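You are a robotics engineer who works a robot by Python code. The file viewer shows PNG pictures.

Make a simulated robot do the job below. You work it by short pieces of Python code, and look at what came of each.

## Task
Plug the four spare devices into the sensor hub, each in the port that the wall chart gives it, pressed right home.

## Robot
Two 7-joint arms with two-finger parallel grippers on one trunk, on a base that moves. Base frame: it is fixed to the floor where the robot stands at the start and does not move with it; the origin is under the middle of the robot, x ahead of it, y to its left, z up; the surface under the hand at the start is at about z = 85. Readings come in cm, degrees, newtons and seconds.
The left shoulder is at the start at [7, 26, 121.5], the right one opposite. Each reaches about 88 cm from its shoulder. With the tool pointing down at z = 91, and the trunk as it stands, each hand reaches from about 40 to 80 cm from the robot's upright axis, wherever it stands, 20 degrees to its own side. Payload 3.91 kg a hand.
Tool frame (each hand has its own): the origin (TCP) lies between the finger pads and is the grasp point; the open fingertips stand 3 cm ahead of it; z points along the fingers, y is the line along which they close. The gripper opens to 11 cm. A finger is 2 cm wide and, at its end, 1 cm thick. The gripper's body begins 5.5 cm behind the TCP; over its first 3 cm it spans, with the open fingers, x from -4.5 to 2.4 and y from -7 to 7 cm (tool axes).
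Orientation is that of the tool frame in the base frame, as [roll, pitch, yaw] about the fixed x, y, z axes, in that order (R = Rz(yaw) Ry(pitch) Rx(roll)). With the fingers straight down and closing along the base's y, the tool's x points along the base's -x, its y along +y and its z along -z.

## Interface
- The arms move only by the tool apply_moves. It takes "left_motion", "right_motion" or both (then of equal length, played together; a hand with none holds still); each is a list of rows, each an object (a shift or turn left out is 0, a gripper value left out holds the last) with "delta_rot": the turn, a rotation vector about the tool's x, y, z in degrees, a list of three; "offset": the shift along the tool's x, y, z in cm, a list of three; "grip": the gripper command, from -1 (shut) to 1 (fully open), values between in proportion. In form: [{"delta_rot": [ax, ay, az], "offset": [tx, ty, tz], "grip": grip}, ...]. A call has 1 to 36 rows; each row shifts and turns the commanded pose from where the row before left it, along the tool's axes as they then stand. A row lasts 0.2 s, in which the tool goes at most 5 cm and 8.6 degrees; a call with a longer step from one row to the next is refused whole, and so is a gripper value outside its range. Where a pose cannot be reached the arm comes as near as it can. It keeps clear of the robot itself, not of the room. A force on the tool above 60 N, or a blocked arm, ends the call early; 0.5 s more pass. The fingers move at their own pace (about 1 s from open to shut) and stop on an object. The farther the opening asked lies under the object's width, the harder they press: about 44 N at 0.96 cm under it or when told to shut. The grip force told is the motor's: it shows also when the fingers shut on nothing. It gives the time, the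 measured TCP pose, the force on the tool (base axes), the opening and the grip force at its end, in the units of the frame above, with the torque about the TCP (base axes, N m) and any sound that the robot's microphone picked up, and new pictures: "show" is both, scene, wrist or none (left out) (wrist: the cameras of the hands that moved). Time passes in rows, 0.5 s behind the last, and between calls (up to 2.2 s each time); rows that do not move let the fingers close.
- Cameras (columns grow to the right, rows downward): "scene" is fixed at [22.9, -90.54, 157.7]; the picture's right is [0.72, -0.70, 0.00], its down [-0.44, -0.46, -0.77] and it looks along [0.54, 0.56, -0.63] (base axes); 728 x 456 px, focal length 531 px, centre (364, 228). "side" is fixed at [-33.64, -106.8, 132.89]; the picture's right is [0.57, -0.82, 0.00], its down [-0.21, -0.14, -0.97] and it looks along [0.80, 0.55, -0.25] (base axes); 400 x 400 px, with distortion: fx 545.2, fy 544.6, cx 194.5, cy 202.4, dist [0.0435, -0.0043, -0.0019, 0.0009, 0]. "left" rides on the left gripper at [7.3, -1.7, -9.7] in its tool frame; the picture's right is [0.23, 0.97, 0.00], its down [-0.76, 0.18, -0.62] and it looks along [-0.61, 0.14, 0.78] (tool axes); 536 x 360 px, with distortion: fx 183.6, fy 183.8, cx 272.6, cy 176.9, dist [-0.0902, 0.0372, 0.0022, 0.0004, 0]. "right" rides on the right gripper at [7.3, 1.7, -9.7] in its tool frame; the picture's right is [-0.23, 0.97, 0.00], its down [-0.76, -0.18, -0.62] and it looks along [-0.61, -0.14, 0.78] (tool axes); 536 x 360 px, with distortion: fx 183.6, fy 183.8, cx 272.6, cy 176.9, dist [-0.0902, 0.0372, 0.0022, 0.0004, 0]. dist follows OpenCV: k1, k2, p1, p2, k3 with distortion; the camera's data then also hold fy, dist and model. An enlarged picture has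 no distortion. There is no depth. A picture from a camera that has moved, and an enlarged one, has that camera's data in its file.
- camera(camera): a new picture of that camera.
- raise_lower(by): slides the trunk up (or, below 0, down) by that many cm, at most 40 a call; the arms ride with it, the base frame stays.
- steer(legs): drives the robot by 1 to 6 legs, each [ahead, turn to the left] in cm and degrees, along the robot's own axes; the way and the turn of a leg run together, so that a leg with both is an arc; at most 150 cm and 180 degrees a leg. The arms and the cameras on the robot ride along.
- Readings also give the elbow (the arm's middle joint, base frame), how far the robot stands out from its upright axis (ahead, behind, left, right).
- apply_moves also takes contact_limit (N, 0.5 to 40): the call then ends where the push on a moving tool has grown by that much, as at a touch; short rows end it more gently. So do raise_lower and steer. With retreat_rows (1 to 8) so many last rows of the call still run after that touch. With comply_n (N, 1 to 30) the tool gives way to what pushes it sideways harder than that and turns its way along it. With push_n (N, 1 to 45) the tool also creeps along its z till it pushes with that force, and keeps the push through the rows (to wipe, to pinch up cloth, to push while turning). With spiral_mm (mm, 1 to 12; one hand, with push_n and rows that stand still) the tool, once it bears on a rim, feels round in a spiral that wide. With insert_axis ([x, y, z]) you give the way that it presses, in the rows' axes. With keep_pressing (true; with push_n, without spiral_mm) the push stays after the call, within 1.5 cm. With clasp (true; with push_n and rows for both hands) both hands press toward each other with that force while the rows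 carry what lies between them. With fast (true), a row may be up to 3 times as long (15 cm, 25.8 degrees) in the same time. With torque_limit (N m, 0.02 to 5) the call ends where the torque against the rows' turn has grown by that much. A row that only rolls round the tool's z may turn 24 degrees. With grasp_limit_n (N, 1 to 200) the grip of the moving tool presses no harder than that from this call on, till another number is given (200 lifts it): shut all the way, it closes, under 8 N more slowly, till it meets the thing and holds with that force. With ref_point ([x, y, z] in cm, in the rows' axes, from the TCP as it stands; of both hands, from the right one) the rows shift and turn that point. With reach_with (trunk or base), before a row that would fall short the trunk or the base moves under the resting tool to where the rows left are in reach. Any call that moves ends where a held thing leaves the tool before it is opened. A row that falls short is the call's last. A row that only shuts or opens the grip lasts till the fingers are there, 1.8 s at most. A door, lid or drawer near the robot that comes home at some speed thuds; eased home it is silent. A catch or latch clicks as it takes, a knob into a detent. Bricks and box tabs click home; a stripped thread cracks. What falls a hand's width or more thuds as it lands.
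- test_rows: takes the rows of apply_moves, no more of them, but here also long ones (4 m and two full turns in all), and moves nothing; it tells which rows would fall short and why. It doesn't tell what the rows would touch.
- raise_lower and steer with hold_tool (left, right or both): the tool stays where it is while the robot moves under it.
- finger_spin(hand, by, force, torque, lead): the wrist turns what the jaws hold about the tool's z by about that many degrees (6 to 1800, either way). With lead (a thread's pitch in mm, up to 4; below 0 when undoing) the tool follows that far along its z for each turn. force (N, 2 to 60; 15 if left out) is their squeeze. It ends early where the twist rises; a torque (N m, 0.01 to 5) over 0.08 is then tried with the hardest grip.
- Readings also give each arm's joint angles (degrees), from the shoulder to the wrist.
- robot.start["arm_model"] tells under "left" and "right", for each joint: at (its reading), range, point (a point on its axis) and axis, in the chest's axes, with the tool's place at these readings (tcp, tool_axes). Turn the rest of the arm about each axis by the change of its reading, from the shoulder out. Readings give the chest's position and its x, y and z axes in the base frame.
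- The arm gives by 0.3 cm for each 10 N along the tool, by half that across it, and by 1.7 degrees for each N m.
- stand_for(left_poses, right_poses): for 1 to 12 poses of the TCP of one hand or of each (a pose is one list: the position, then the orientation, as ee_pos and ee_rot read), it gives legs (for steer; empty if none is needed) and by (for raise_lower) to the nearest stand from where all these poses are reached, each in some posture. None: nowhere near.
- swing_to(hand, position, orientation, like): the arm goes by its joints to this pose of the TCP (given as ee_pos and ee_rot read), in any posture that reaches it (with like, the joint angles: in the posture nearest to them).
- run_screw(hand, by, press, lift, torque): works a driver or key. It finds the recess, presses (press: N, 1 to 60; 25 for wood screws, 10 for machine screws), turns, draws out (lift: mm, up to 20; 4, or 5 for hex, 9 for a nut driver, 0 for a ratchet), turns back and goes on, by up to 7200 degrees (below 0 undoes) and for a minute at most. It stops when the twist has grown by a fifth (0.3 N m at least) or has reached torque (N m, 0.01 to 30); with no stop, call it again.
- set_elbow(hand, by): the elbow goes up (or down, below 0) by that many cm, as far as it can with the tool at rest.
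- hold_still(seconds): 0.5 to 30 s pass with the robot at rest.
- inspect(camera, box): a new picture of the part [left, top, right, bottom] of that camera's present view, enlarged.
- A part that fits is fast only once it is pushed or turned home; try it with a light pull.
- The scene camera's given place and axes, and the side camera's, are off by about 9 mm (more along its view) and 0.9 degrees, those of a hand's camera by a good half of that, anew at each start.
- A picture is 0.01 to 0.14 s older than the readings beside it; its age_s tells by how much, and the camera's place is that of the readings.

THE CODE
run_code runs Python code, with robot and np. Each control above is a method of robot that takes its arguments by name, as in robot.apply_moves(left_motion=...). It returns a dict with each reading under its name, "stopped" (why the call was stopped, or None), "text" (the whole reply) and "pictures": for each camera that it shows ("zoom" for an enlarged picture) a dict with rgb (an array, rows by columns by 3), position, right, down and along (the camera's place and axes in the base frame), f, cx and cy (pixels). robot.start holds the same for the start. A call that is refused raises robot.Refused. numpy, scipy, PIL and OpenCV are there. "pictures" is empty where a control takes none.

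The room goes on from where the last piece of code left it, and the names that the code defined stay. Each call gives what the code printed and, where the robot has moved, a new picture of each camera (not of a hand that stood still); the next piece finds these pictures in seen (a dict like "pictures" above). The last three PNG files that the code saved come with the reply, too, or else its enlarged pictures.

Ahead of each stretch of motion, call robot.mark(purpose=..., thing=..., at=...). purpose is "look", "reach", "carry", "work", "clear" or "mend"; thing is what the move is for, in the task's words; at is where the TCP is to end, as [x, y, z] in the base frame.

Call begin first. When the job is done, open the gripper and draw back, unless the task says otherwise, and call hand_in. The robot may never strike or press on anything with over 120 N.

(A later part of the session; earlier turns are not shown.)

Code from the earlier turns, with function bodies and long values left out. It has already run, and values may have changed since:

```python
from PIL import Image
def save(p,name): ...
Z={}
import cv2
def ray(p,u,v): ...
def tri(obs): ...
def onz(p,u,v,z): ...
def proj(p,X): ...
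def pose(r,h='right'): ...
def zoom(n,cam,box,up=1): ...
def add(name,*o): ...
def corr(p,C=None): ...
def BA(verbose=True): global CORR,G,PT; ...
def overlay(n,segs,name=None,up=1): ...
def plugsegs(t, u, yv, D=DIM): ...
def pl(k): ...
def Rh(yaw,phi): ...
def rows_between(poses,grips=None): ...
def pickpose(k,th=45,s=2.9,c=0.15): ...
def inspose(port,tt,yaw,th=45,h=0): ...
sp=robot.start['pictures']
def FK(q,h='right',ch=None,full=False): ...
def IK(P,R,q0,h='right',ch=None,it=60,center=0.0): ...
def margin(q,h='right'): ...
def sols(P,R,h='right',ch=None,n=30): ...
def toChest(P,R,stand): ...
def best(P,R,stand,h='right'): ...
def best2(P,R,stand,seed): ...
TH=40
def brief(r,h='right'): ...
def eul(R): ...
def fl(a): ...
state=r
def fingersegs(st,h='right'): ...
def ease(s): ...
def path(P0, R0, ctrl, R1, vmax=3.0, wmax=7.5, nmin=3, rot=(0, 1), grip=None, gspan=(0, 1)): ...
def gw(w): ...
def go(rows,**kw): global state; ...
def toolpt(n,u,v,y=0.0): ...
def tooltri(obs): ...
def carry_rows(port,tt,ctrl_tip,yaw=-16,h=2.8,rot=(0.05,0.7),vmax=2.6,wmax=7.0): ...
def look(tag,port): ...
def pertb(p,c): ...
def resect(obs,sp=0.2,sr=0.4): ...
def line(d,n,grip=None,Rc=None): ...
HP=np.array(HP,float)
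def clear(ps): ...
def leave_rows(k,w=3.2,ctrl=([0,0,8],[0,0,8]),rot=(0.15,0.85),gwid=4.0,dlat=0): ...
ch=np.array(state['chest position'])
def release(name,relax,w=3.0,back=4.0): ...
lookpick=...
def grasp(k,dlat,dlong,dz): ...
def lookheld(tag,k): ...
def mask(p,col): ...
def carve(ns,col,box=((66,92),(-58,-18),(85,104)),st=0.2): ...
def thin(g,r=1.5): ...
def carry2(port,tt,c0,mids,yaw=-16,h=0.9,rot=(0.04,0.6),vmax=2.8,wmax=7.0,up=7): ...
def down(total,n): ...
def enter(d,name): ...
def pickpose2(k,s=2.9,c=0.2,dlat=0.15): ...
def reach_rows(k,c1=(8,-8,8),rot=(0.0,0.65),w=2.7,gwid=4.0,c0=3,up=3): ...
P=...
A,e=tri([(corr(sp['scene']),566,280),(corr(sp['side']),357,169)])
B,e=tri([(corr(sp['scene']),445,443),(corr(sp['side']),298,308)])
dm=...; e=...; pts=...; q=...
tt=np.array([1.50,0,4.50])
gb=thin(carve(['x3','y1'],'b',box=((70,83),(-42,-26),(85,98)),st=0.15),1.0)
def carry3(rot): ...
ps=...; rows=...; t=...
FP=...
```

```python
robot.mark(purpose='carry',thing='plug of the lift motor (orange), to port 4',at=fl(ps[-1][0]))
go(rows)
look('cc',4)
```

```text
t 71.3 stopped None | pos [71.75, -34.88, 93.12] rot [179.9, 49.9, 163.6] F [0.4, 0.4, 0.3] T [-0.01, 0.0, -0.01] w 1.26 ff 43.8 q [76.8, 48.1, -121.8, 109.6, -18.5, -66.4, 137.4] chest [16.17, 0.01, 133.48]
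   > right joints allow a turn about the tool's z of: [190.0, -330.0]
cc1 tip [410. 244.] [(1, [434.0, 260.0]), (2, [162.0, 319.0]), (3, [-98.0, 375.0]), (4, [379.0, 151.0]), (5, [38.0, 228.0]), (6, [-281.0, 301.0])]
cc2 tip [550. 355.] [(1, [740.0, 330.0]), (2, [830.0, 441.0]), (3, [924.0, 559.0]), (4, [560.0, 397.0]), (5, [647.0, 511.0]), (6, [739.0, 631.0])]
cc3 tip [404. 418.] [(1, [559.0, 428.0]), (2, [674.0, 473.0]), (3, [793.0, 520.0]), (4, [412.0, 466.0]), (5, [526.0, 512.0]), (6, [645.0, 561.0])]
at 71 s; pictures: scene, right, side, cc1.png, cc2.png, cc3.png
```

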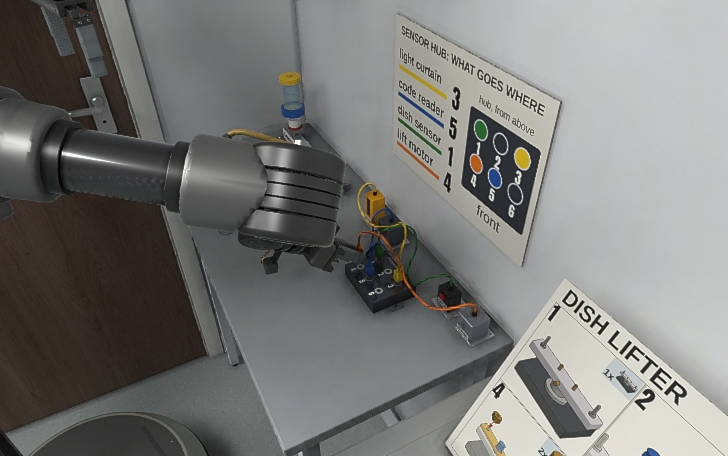

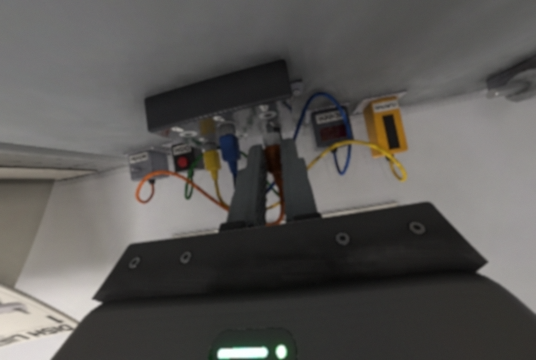

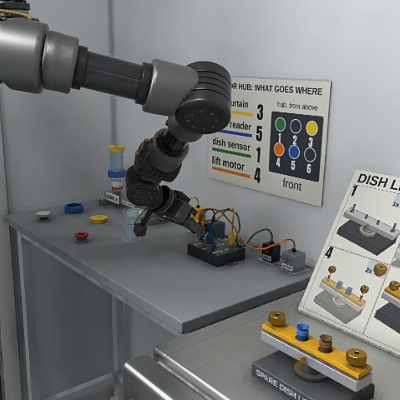

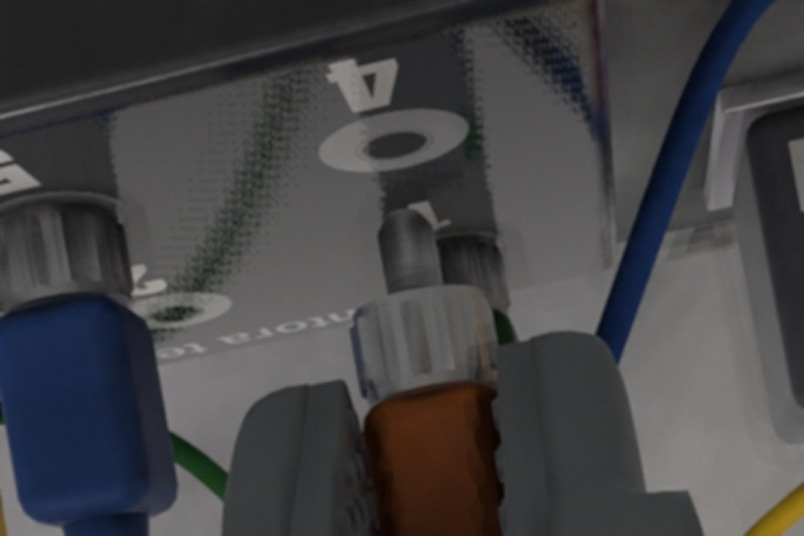

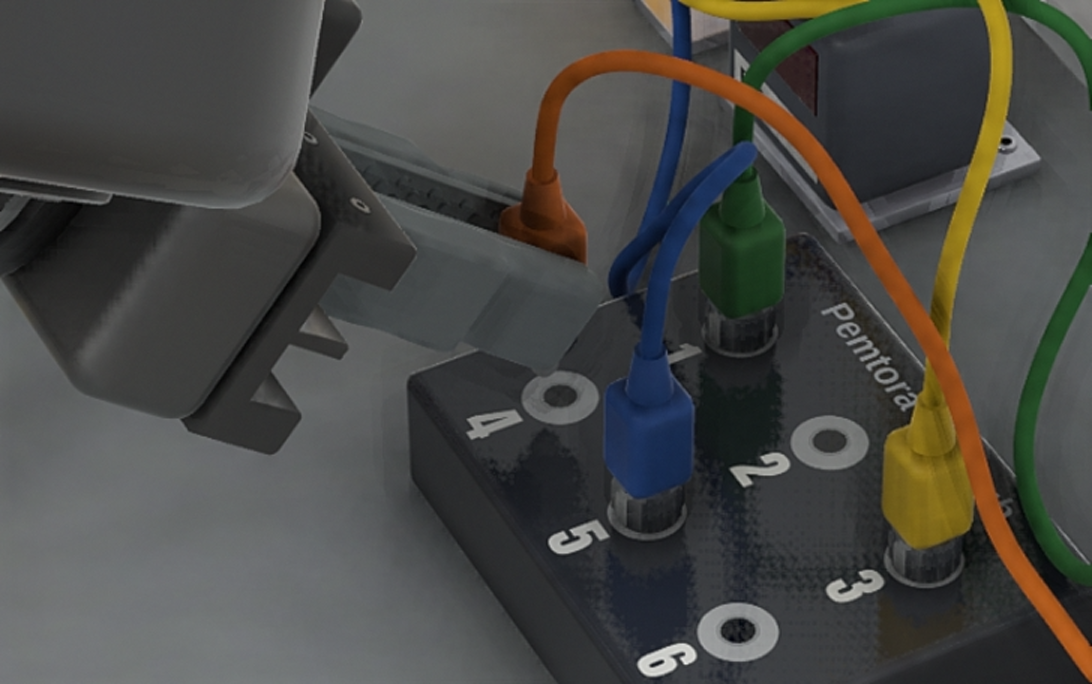

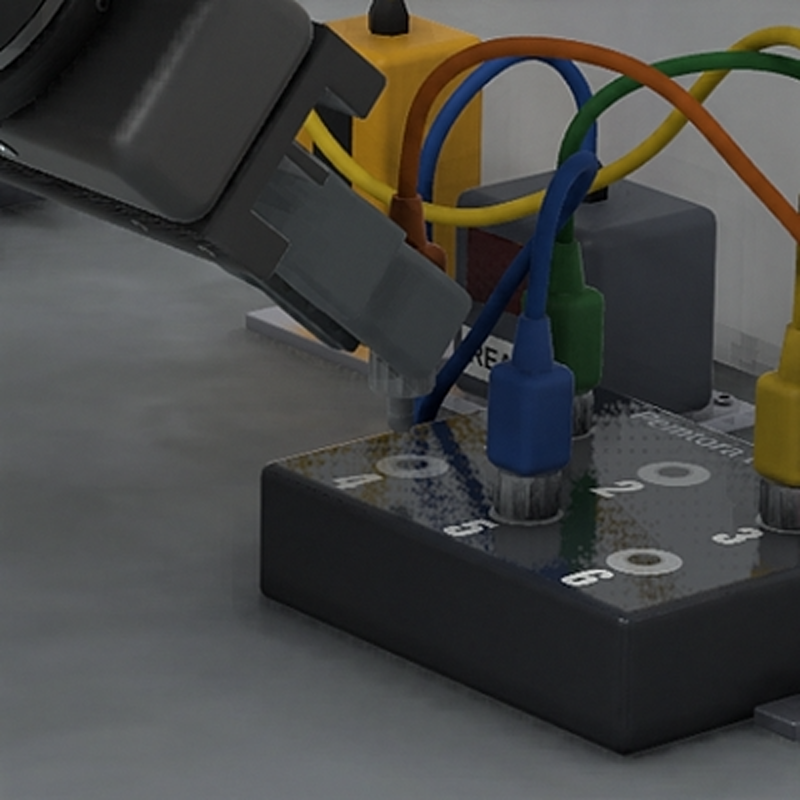

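```python
p=zoom('cc4','side',[188,234,214,256],2)
im=np.clip((p['rgb'].astype(float)-20)*2.4,0,255).astype(np.uint8);Image.fromarray(im).save('cc4.png')
print(proj(corr(p),PT['p4']))
c=resect([('p4','cc1',394,141),('p2','cc1',174,311)])
X,e=tri([(pertb(corr(Z['cc1']),c),406,236),(corr(Z['cc3']),401,418)]);d=X-PT['p4'];print(d,e,proj(corr(p),X))
X2,e=tri([(corr(Z['cc3']),406,198),(corr(Z['cc2']),542,177)]);print(X2-X,e)
```

```text
[367.59 349.84]
resect [-0.12  0.06  0.03 -0.08 -0.09 -0.06] rms 0.24788731673555756
[-0.31  0.09  1.08] [0.02, 0.02] [338.62 231.04]
[ 0.04 -0.03  4.71] [0.01, 0.01]
at 71 s; pictures: cc4.png
```

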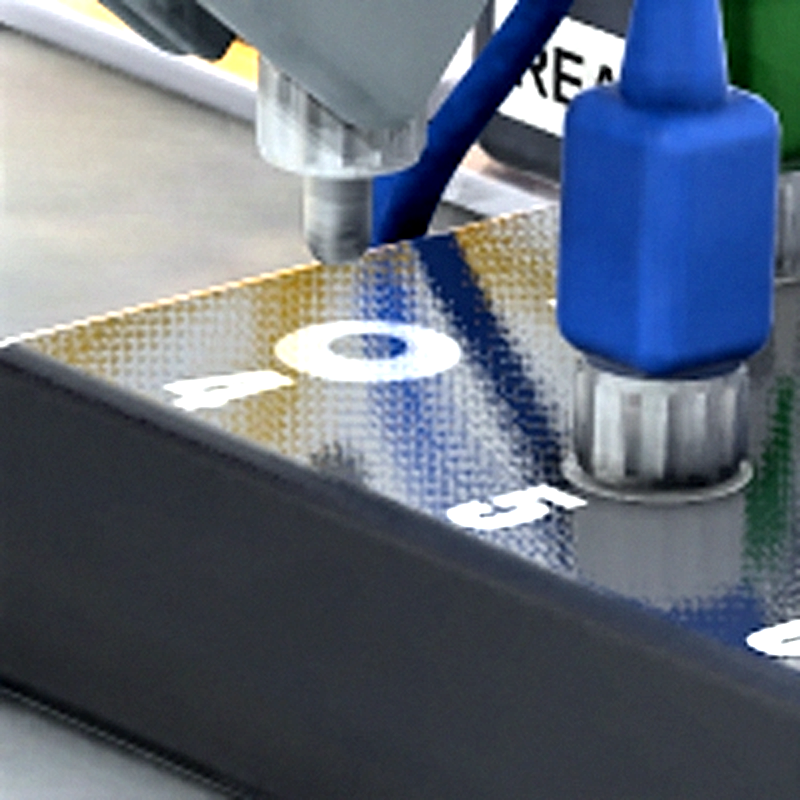

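```python
d=np.array([-0.29,0.085,1.06])
r=enter(d,'plug of the lift motor (orange), pressed home in port 4')
look('dd',4)
```

```text
t 73.2 stopped stopped in row 6 (right hand): the force on the tool changed by as much as was asked; the commanded pose now lies on the row's line, as far along as the tool got | pos [72.15, -34.91, 92.47] rot [179.9, 49.7, 163.7] F [-0.3, 0.1, 0.3] T [0.01, 0.03, -0.01] w 1.26 ff 44.6 q [76.3, 47.5, -122.9, 108.0, -15.6, -65.5, 135.7] chest [16.17, 0.01, 133.48]
   > right joints allow a turn about the tool's z of: [190.0, -330.0]
   > stopped in row 6 (right hand): the force on the tool changed by as much as was asked; the commanded pose now lies on the row's line, as far along as the tool got
dd1 tip [409. 220.] [(1, [427.0, 276.0]), (2, [151.0, 335.0]), (3, [-113.0, 391.0]), (4, [374.0, 182.0]), (5, [26.0, 259.0]), (6, [-300.0, 332.0])]
dd2 tip [557. 361.] [(1, [730.0, 321.0]), (2, [820.0, 432.0]), (3, [914.0, 549.0]), (4, [550.0, 387.0]), (5, [637.0, 501.0]), (6, [729.0, 622.0])]
dd3 tip [402. 431.] [(1, [547.0, 416.0]), (2, [661.0, 461.0]), (3, [780.0, 508.0]), (4, [400.0, 453.0]), (5, [513.0, 500.0]), (6, [632.0, 549.0])]
at 73 s; pictures: scene, right, side, dd1.png, dd2.png, dd3.png
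```

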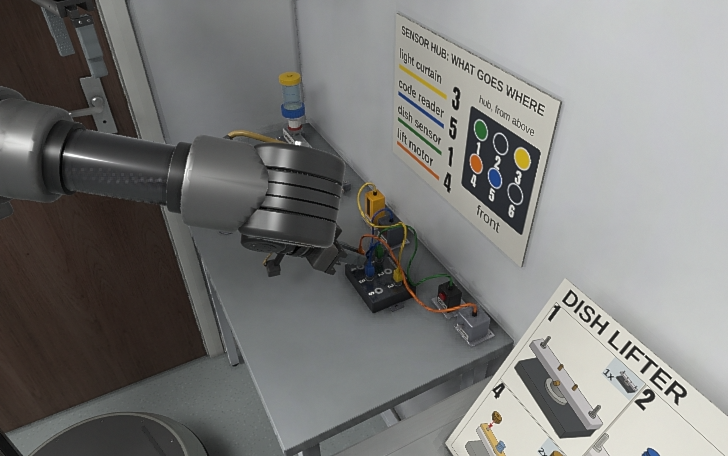

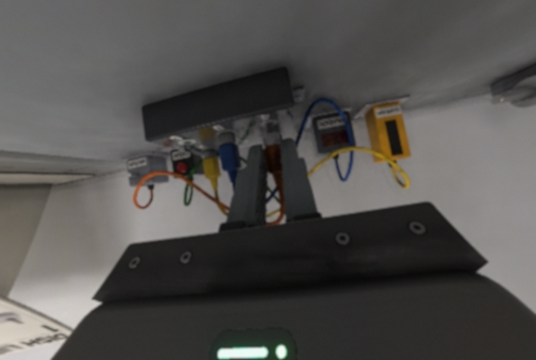

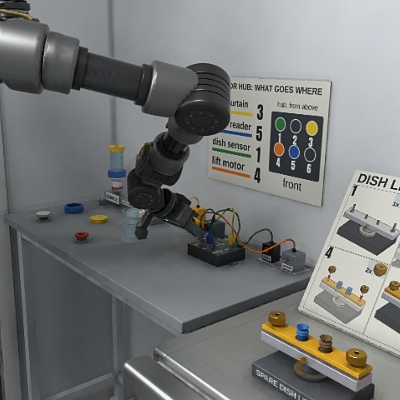

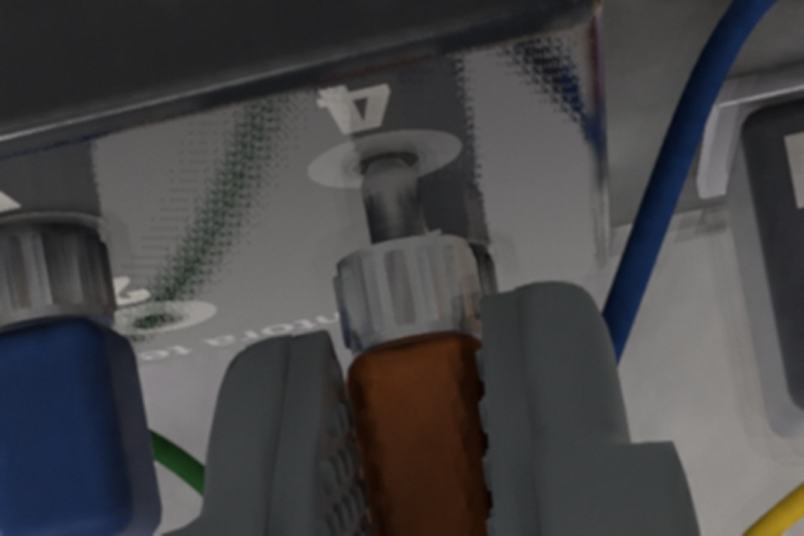

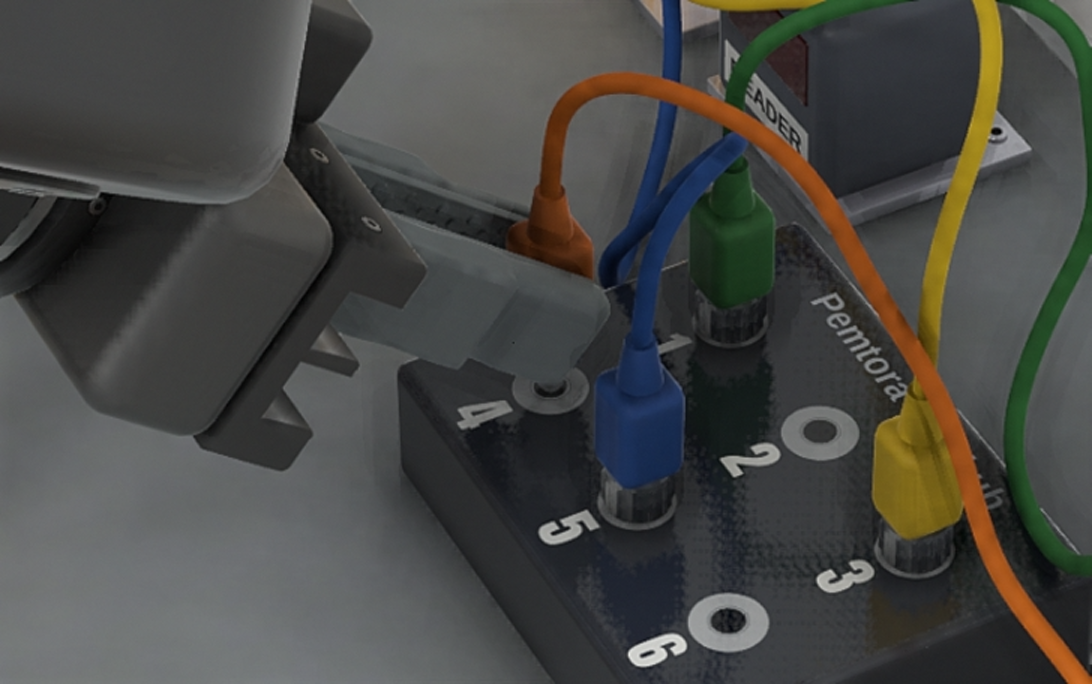

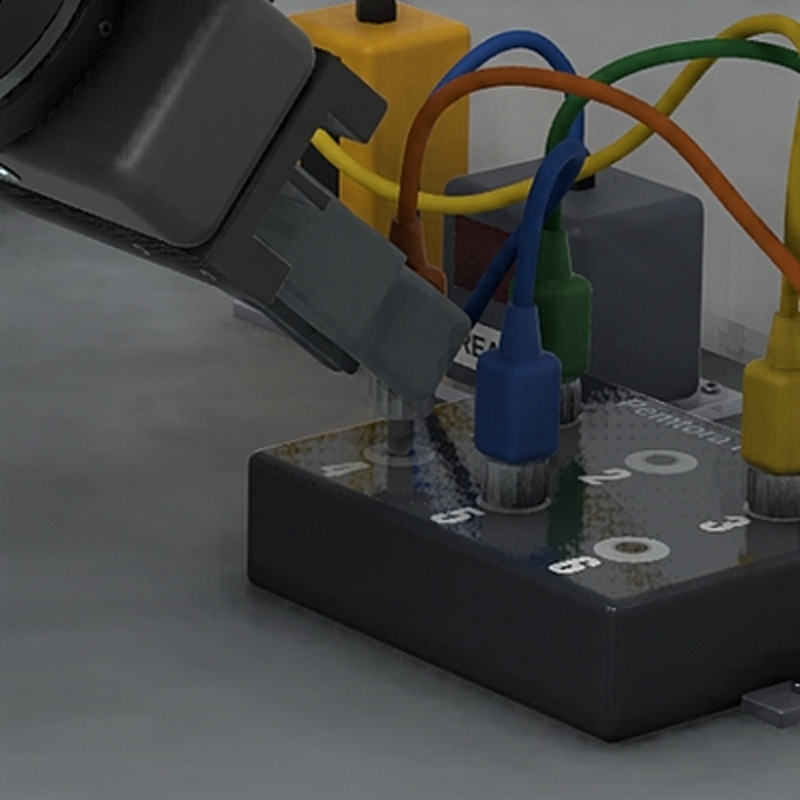

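```python
r=go(down(1.55,8),contact_limit=20)
look('ee',4)
```

```text
t 75.2 stopped None | pos [72.07, -34.97, 91.34] rot [179.9, 50.8, 163.5] F [-1.9, -1.1, 13.5] T [-0.12, -0.21, 0.0] w 1.26 ff 43.8 q [74.4, 47.2, -123.3, 106.6, -9.8, -66.0, 131.3] chest [15.97, 0.07, 133.39]
   > right joints allow a turn about the tool's z of: [190.0, -330.0]
   > heard: snap
ee1 tip [398. 163.] [(1, [440.0, 303.0]), (2, [163.0, 359.0]), (3, [-102.0, 413.0]), (4, [391.0, 231.0]), (5, [42.0, 305.0]), (6, [-284.0, 374.0])]
ee2 tip [560. 385.] [(1, [730.0, 301.0]), (2, [820.0, 412.0]), (3, [914.0, 530.0]), (4, [550.0, 367.0]), (5, [637.0, 482.0]), (6, [729.0, 602.0])]
ee3 tip [405. 458.] [(1, [547.0, 392.0]), (2, [661.0, 437.0]), (3, [780.0, 484.0]), (4, [400.0, 429.0]), (5, [513.0, 476.0]), (6, [632.0, 525.0])]
at 75 s; pictures: scene, right, side, ee1.png, ee2.png, ee3.png
```

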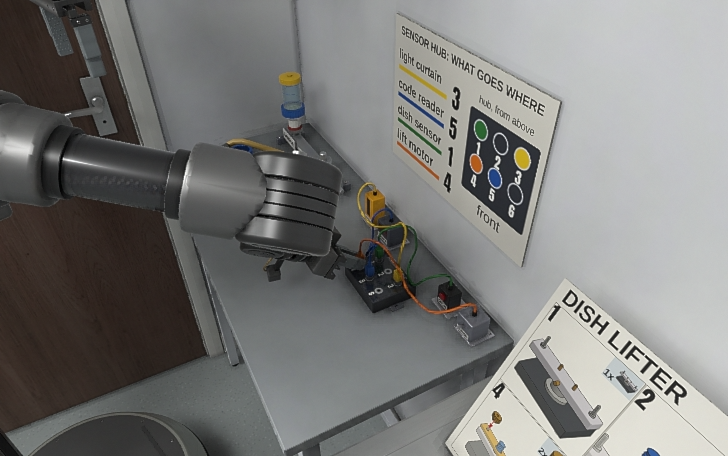

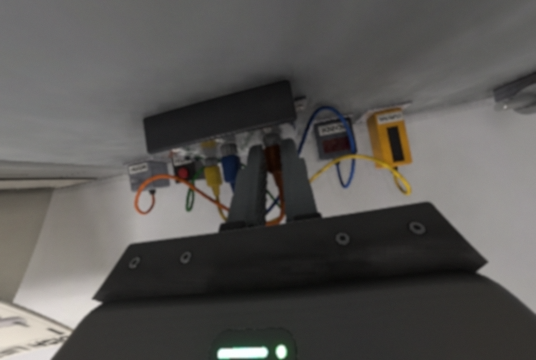

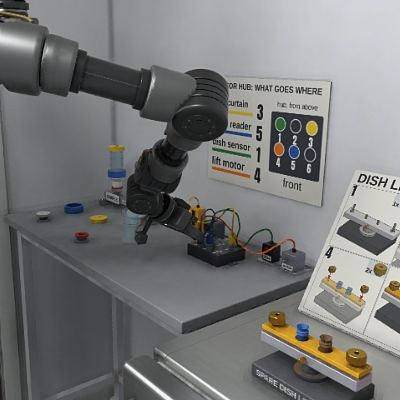

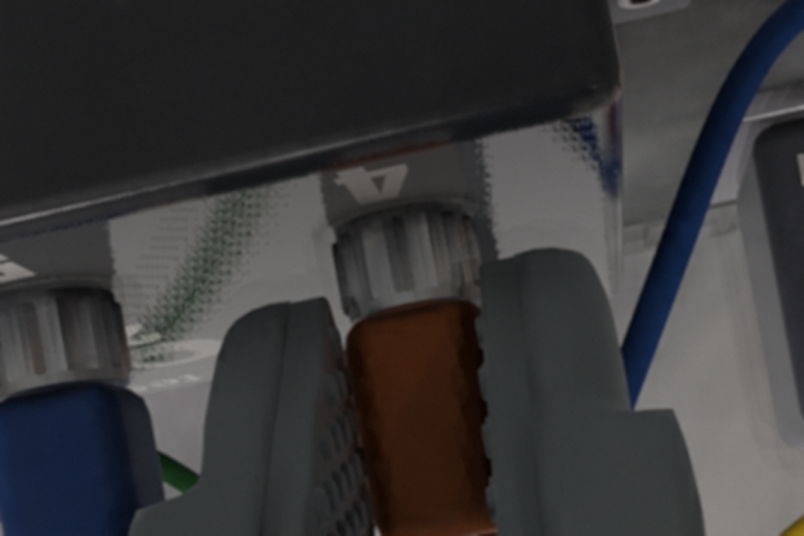

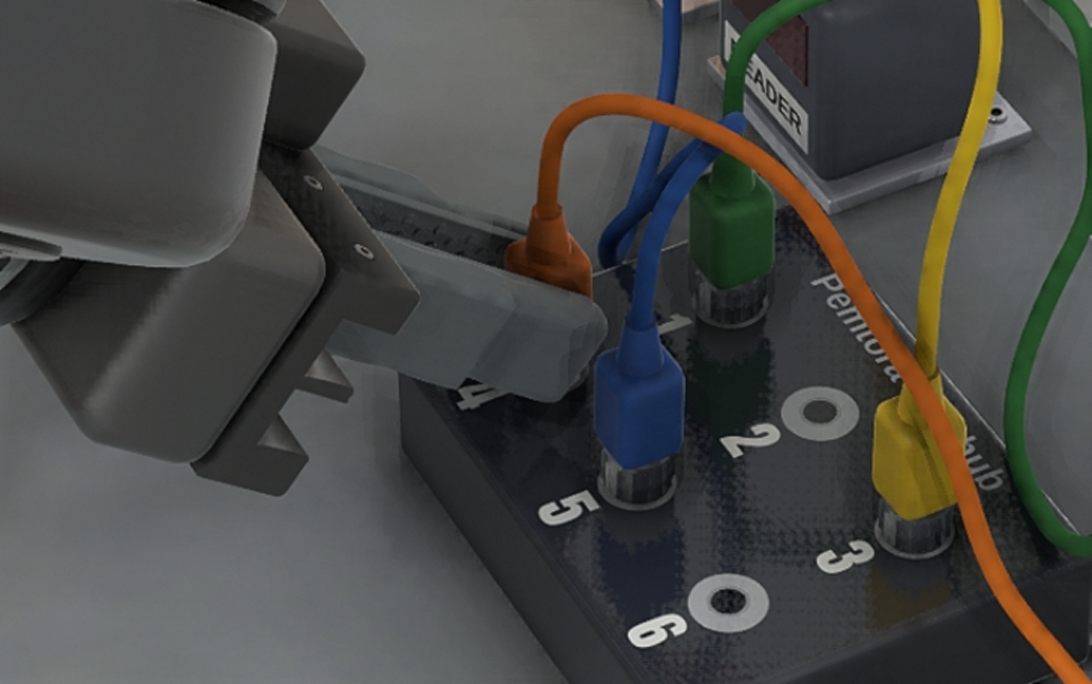

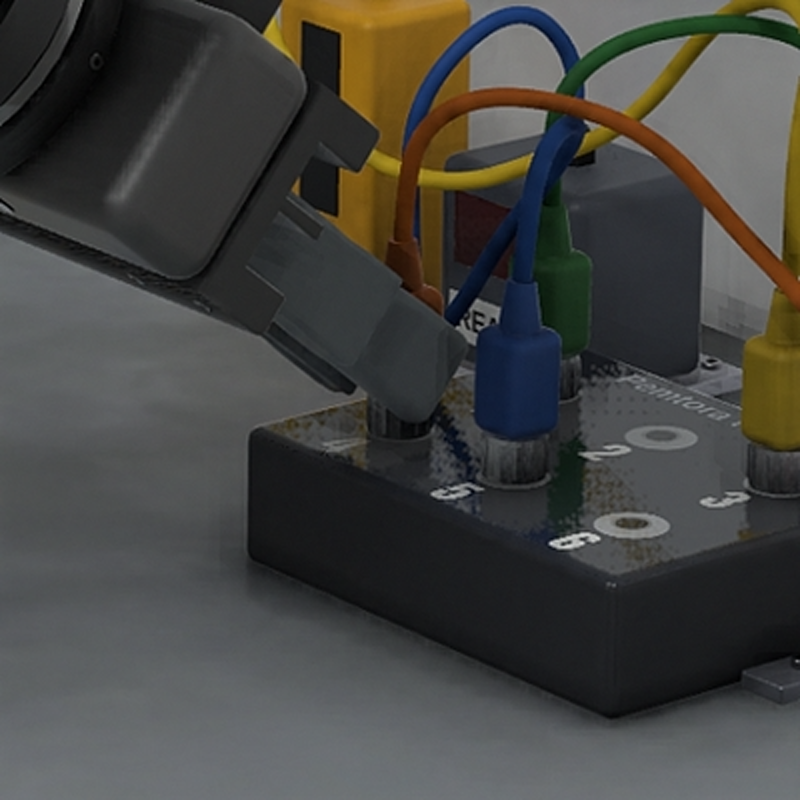

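```python
r=go(line([0,0,0.97],3)+[{},{}])
if r['right_force'][2]<-2.5:
    Pc,Rc=pose(state);relax=-r['right_force'][2]*0.05
    P0=Pc+[0,0,-relax];Pe=P0-Rc[:,2]*12+[0,0,4]
    rows,ps=path(P0,Rc,[P0-Rc[:,2]*7,Pe],Rc,vmax=2.2,grip=(gw(2.5),1),gspan=(0.5,1.0))
    rows=[{'offset':fl(Rc.T@np.array([0,0,-relax])),'grip':gw(2.5)},{'grip':gw(2.5)}]+rows+[{'grip':1}]
    t=robot.test_rows(right_motion=rows)['text'];print(t,Pe,[round(x['grip'],2) for x in rows],[round(float(np.linalg.norm(p-P0)),1) for p,_ in ps])
    if t.startswith('every'):
        robot.mark(purpose='clear',thing='plug of the lift motor (orange)',at=fl(Pe))
        go(rows)
zoom('f2','scene',[335,205,440,320],1.5);zoom('f3','side',[180,205,250,275],2);zoom('f1','right',[200,50,330,150],2)
```

```text
t 76.3 stopped None | pos [72.2, -35.0, 91.44] rot [-179.8, 49.7, 164.1] F [-1.7, 1.8, -8.6] T [0.15, 0.25, 0.03] w 1.26 ff 43.8 q [74.0, 48.0, -121.0, 107.2, -13.5, -65.4, 132.3] chest [16.22, -0.12, 133.25]
   > right joints allow a turn about the tool's z of: [190.0, -330.0]
every row is in reach [ 63.41 -32.45 102.77] [-0.55, -0.55, -0.55, -0.55, -0.55, -0.55, -0.38, -0.03, 0.31, 0.66, 1.0, 1] [0.0, 0.6, 2.0, 4.3, 6.6, 8.9, 11.1, 13.2, 14.5, 14.9]
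t 80.8 stopped None | pos [63.26, -32.37, 102.85] rot [-179.5, 50.2, 164.4] F [-0.3, 0.4, -0.4] T [0.02, 0.01, -0.05] w 10.97 ff 0.0 q [6.6, 40.8, -25.1, 136.3, -6.4, -89.7, 62.0] chest [16.17, 0.02, 133.57]
   > right joints allow a turn about the tool's z of: [120.0, -240.0]
at 81 s; pictures: scene, right, side, f2.png, f3.png, f1.png
```

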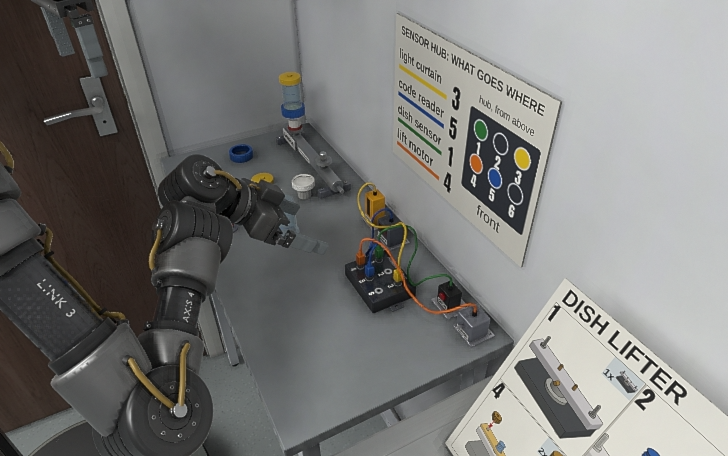

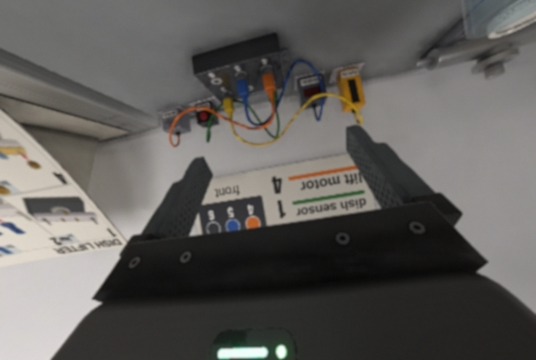

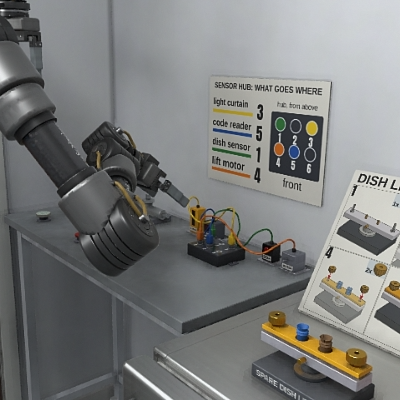

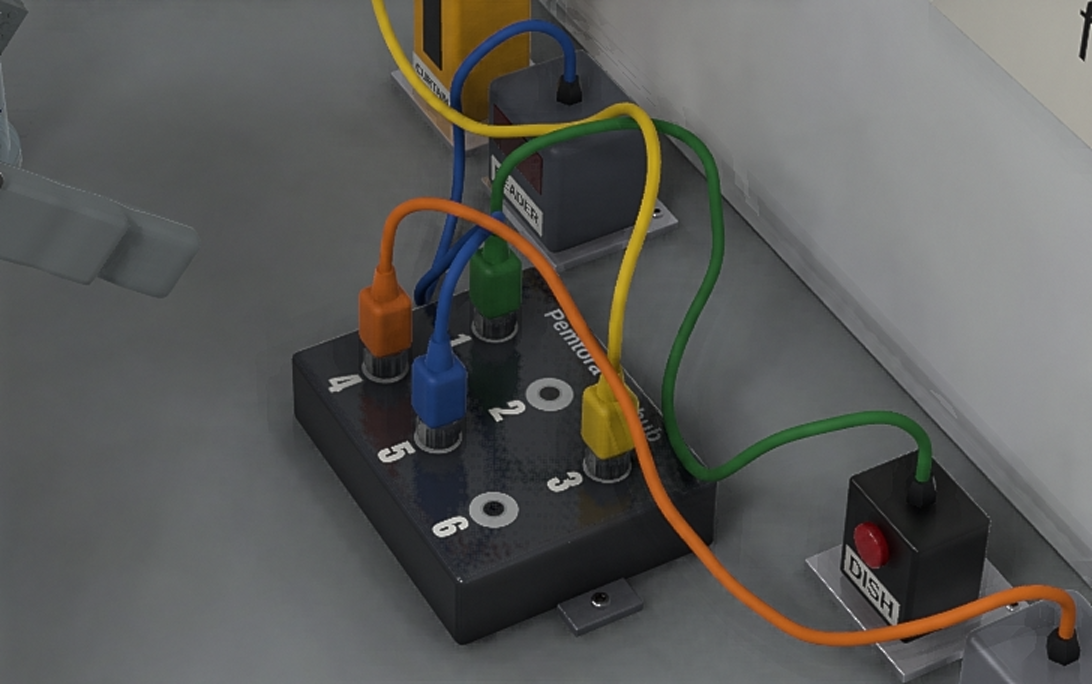

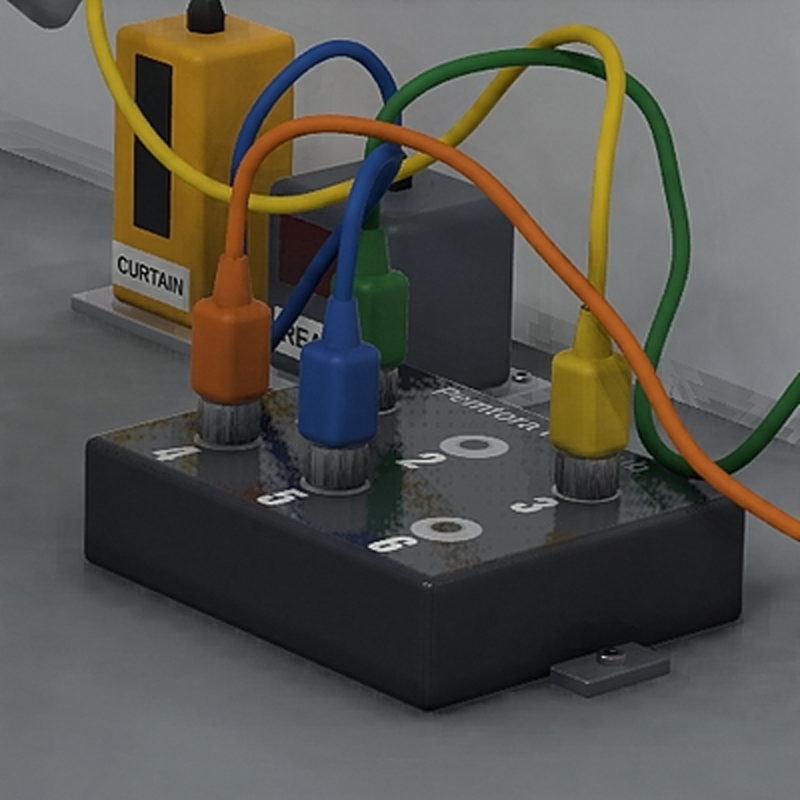

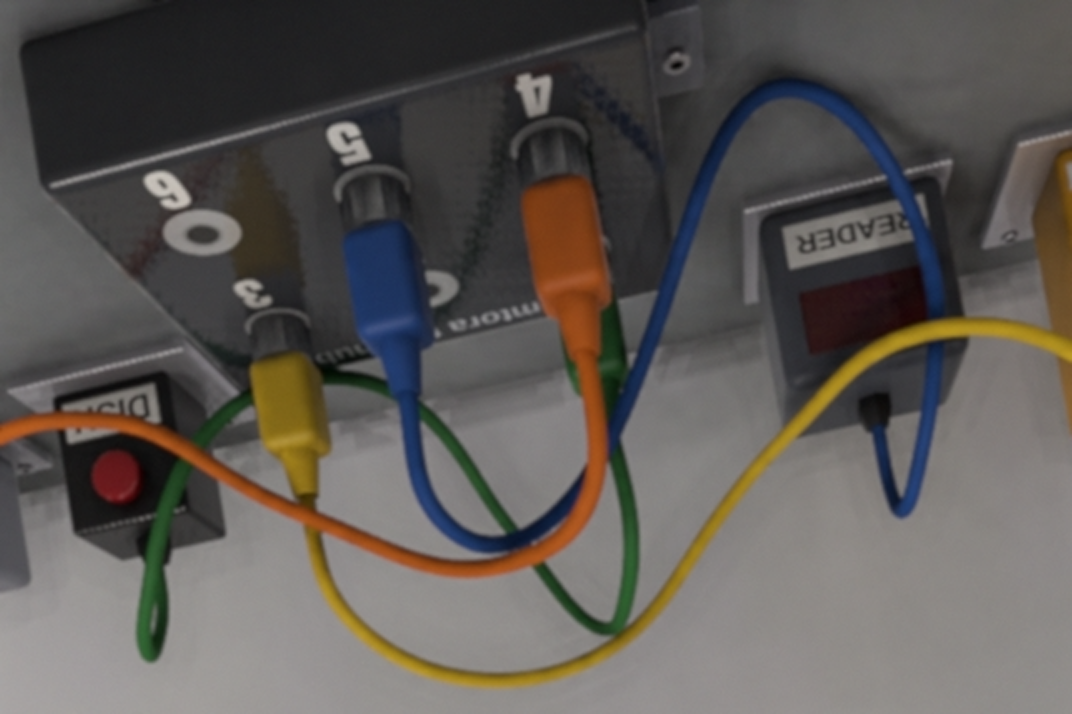

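```python
print('elbow',state['right_elbow'])
for nm,port,s,cpx in [('orange',4,(233,257),(385,272)),('blue',5,(342,299),(440,343)),('yellow',3,(597,310),(612,371))]:
    X,e=tri([(corr(Z['f3']),*s),(corr(Z['f2']),*cpx)]);print(nm,X-PT['p%d'%port],e)
S=[]
for port in (1,3,4,5): S+=plugsegs(PT['p%d'%port]+[0,0,-0.83],np.array([0,0,1.]),Rh(-16,0)[:,1])[2:5]
overlay('f3',S)
now=robot.camera(camera='scene')['pictures']['scene']['rgb'];now2=robot.camera(camera='side')['pictures']['side']['rgb']
a=np.hstack([sp['scene']['rgb'][60:360,200:520],now[60:360,200:520]])
Image.fromarray(cv2.resize(a,None,fx=2,fy=2,interpolation=cv2.INTER_CUBIC)).save('cmp.png')
Image.fromarray(cv2.resize(np.hstack([sp['side']['rgb'],now2]),None,fx=1.5,fy=1.5,interpolation=cv2.INTER_CUBIC)).save('cmp2.png')
```

```text
elbow [29.39, -49.75, 104.18]
orange [-0.06 -0.13  4.18] [0.03, 0.03]
blue [-0.1  -0.18  4.17] [0.04, 0.04]
yellow [-0.02 -0.11  4.07] [0.01, 0.01]
at 81 s; pictures: f3_ov.png, cmp.png, cmp2.png
```

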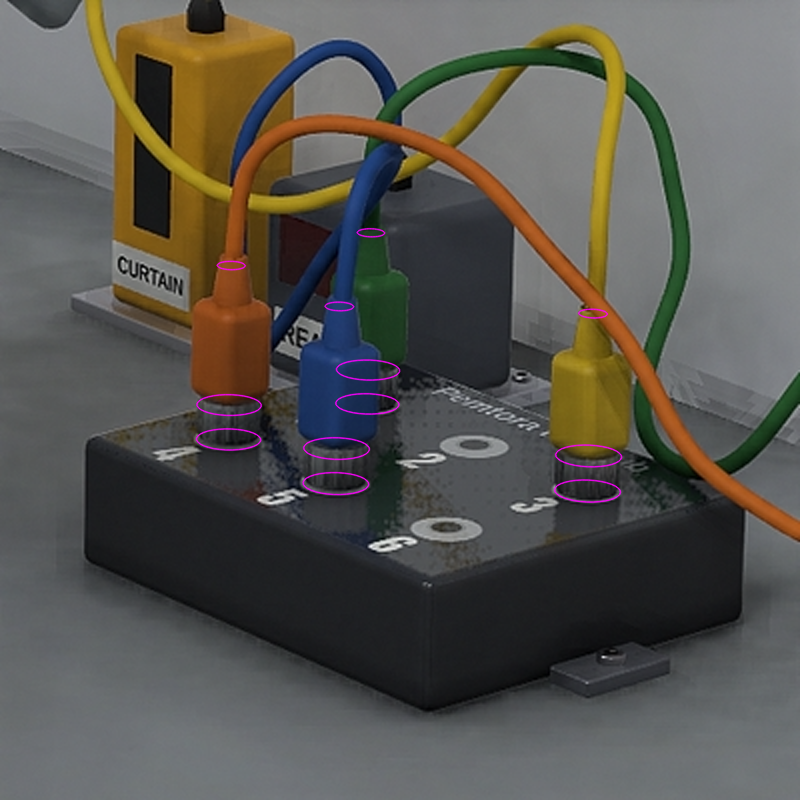

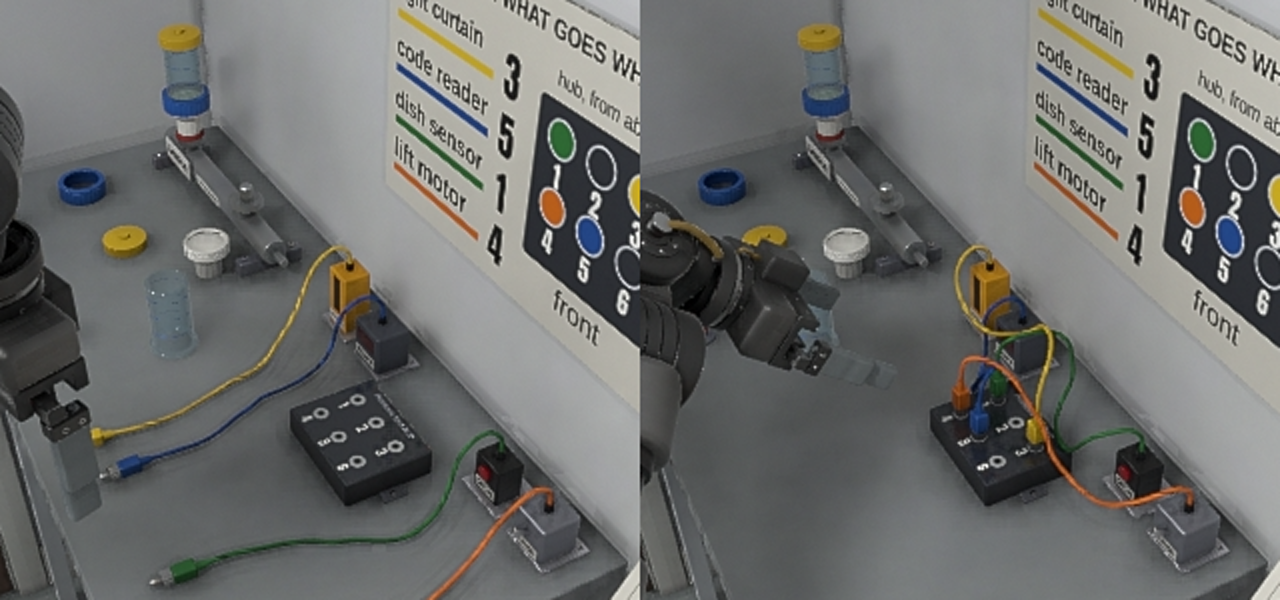

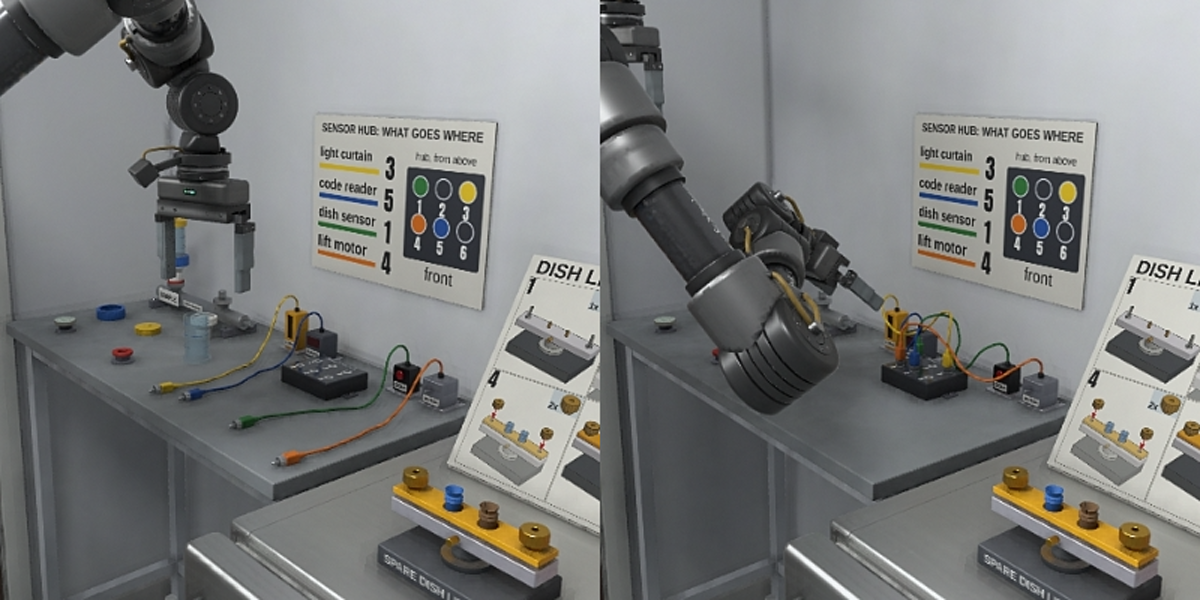

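```python
p=zoom('k4','side',[193,225,239,253],2.5)
Image.fromarray(np.clip((p['rgb'].astype(float)-12)*1.9,0,255).astype(np.uint8)).save('k4.png')
p=zoom('k5','right',[220,58,282,112],2)
Image.fromarray(np.clip((p['rgb'].astype(float)-12)*1.6,0,255).astype(np.uint8)).save('k5.png')
S=[]
for port in (1,3,4,5): S+=plugsegs(PT['p%d'%port]+[0,0,-0.83],np.array([0,0,1.]),Rh(-16,0)[:,1])[2:3]
overlay('k4',S)
```

```text
at 81 s; pictures: k4.png, k5.png, k4_ov.png
```

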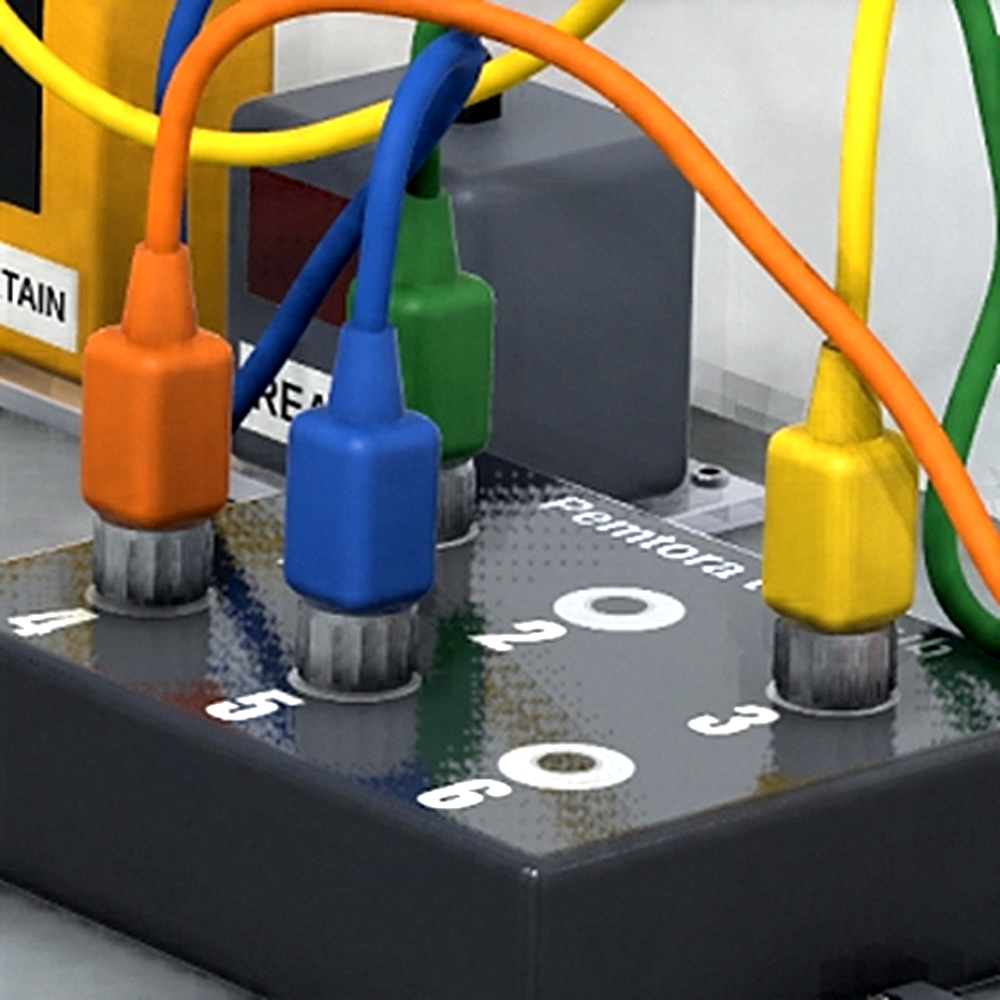

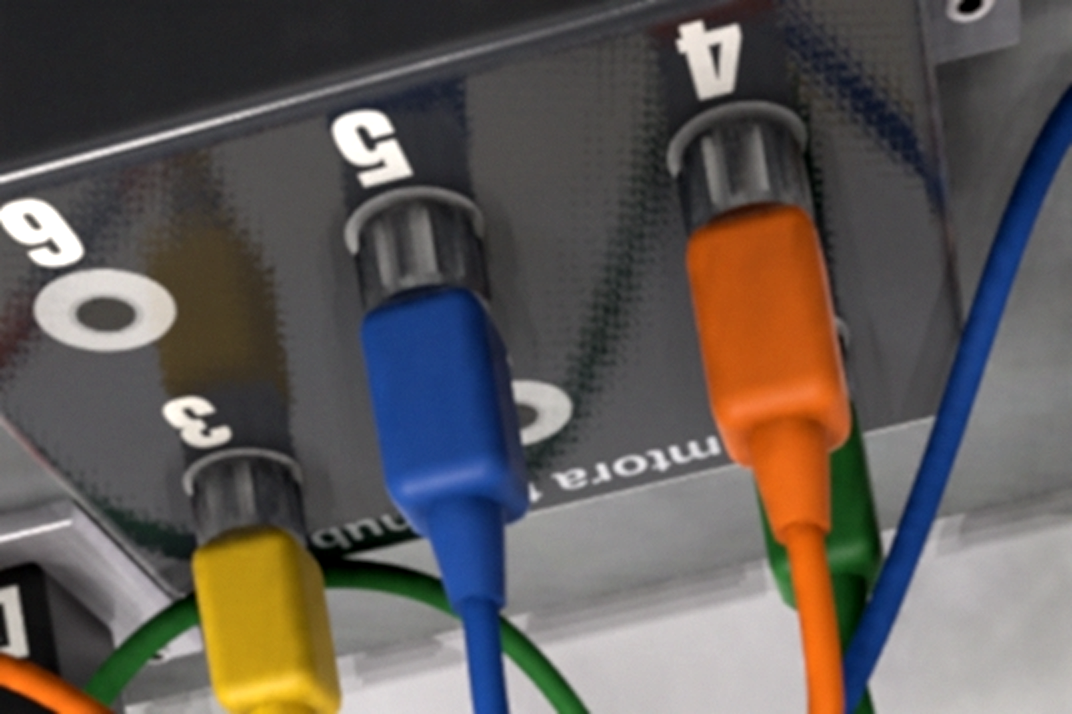

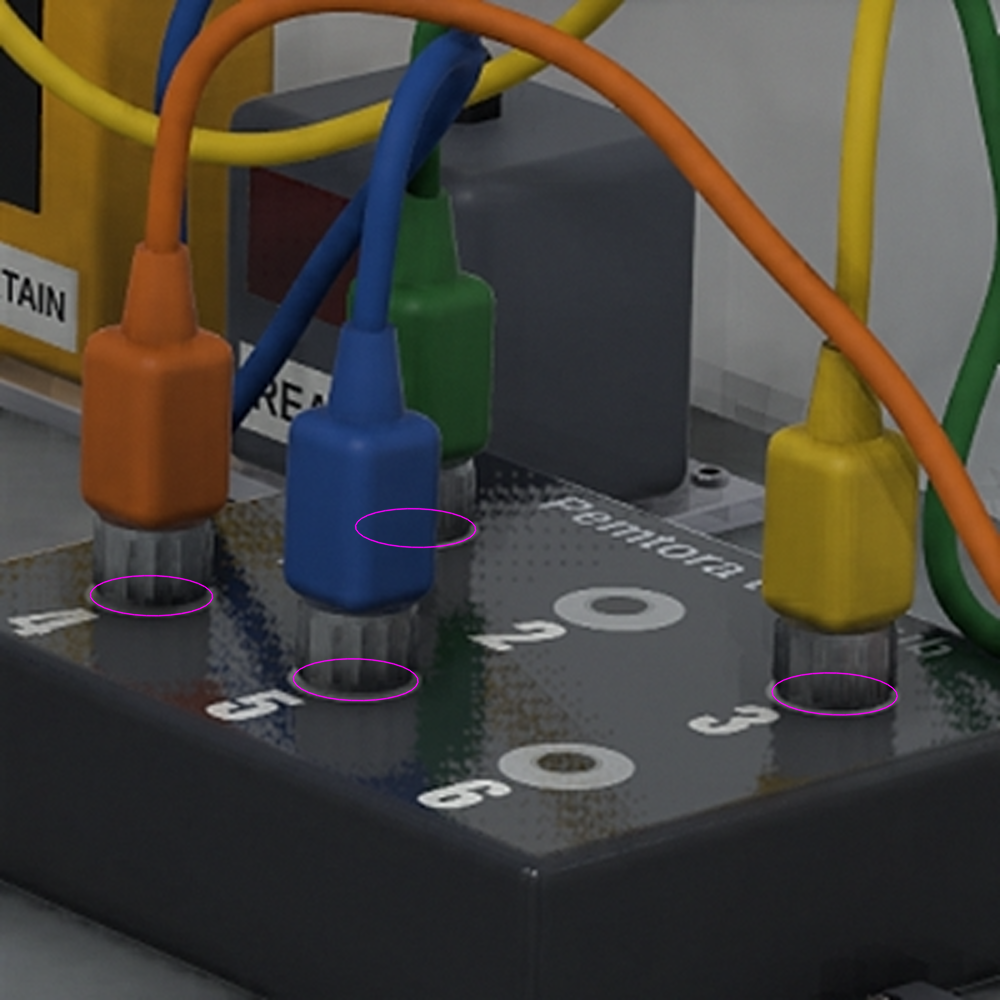

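```python
new=zoom('k6','side',[180,205,246,271],2)
def warp(src,dst):
    s=dst['f']/src['f'];M=np.array([[s,0,dst['cx']-s*src['cx']],[0,s,dst['cy']-s*src['cy']]])
    return cv2.warpAffine(src['rgb'],M,dst['rgb'].shape[1::-1],flags=cv2.INTER_CUBIC)
tiles=[]
for n,port in [('g3',1),('o3',3),('x3',5),('ee3',4)]:
    old=Z[n];w=warp(new,old);u,v=proj(corr(old),PT['p%d'%port]).round().astype(int)
    a=old['rgb'][v-225:v+35,u-60:u+60];b=w[v-225:v+35,u-60:u+60]
    tiles.append(np.hstack([a,b]))
im=np.hstack(tiles);im=np.clip((im.astype(float)-10)*1.9,0,255).astype(np.uint8)
Image.fromarray(cv2.resize(im[:,:480],None,fx=3,fy=3,interpolation=cv2.INTER_CUBIC)).save('t1.png')
Image.fromarray(cv2.resize(im[:,480:],None,fx=3,fy=3,interpolation=cv2.INTER_CUBIC)).save('t2.png')
```

```text
at 81 s; pictures: k6.png, t1.png, t2.png
```

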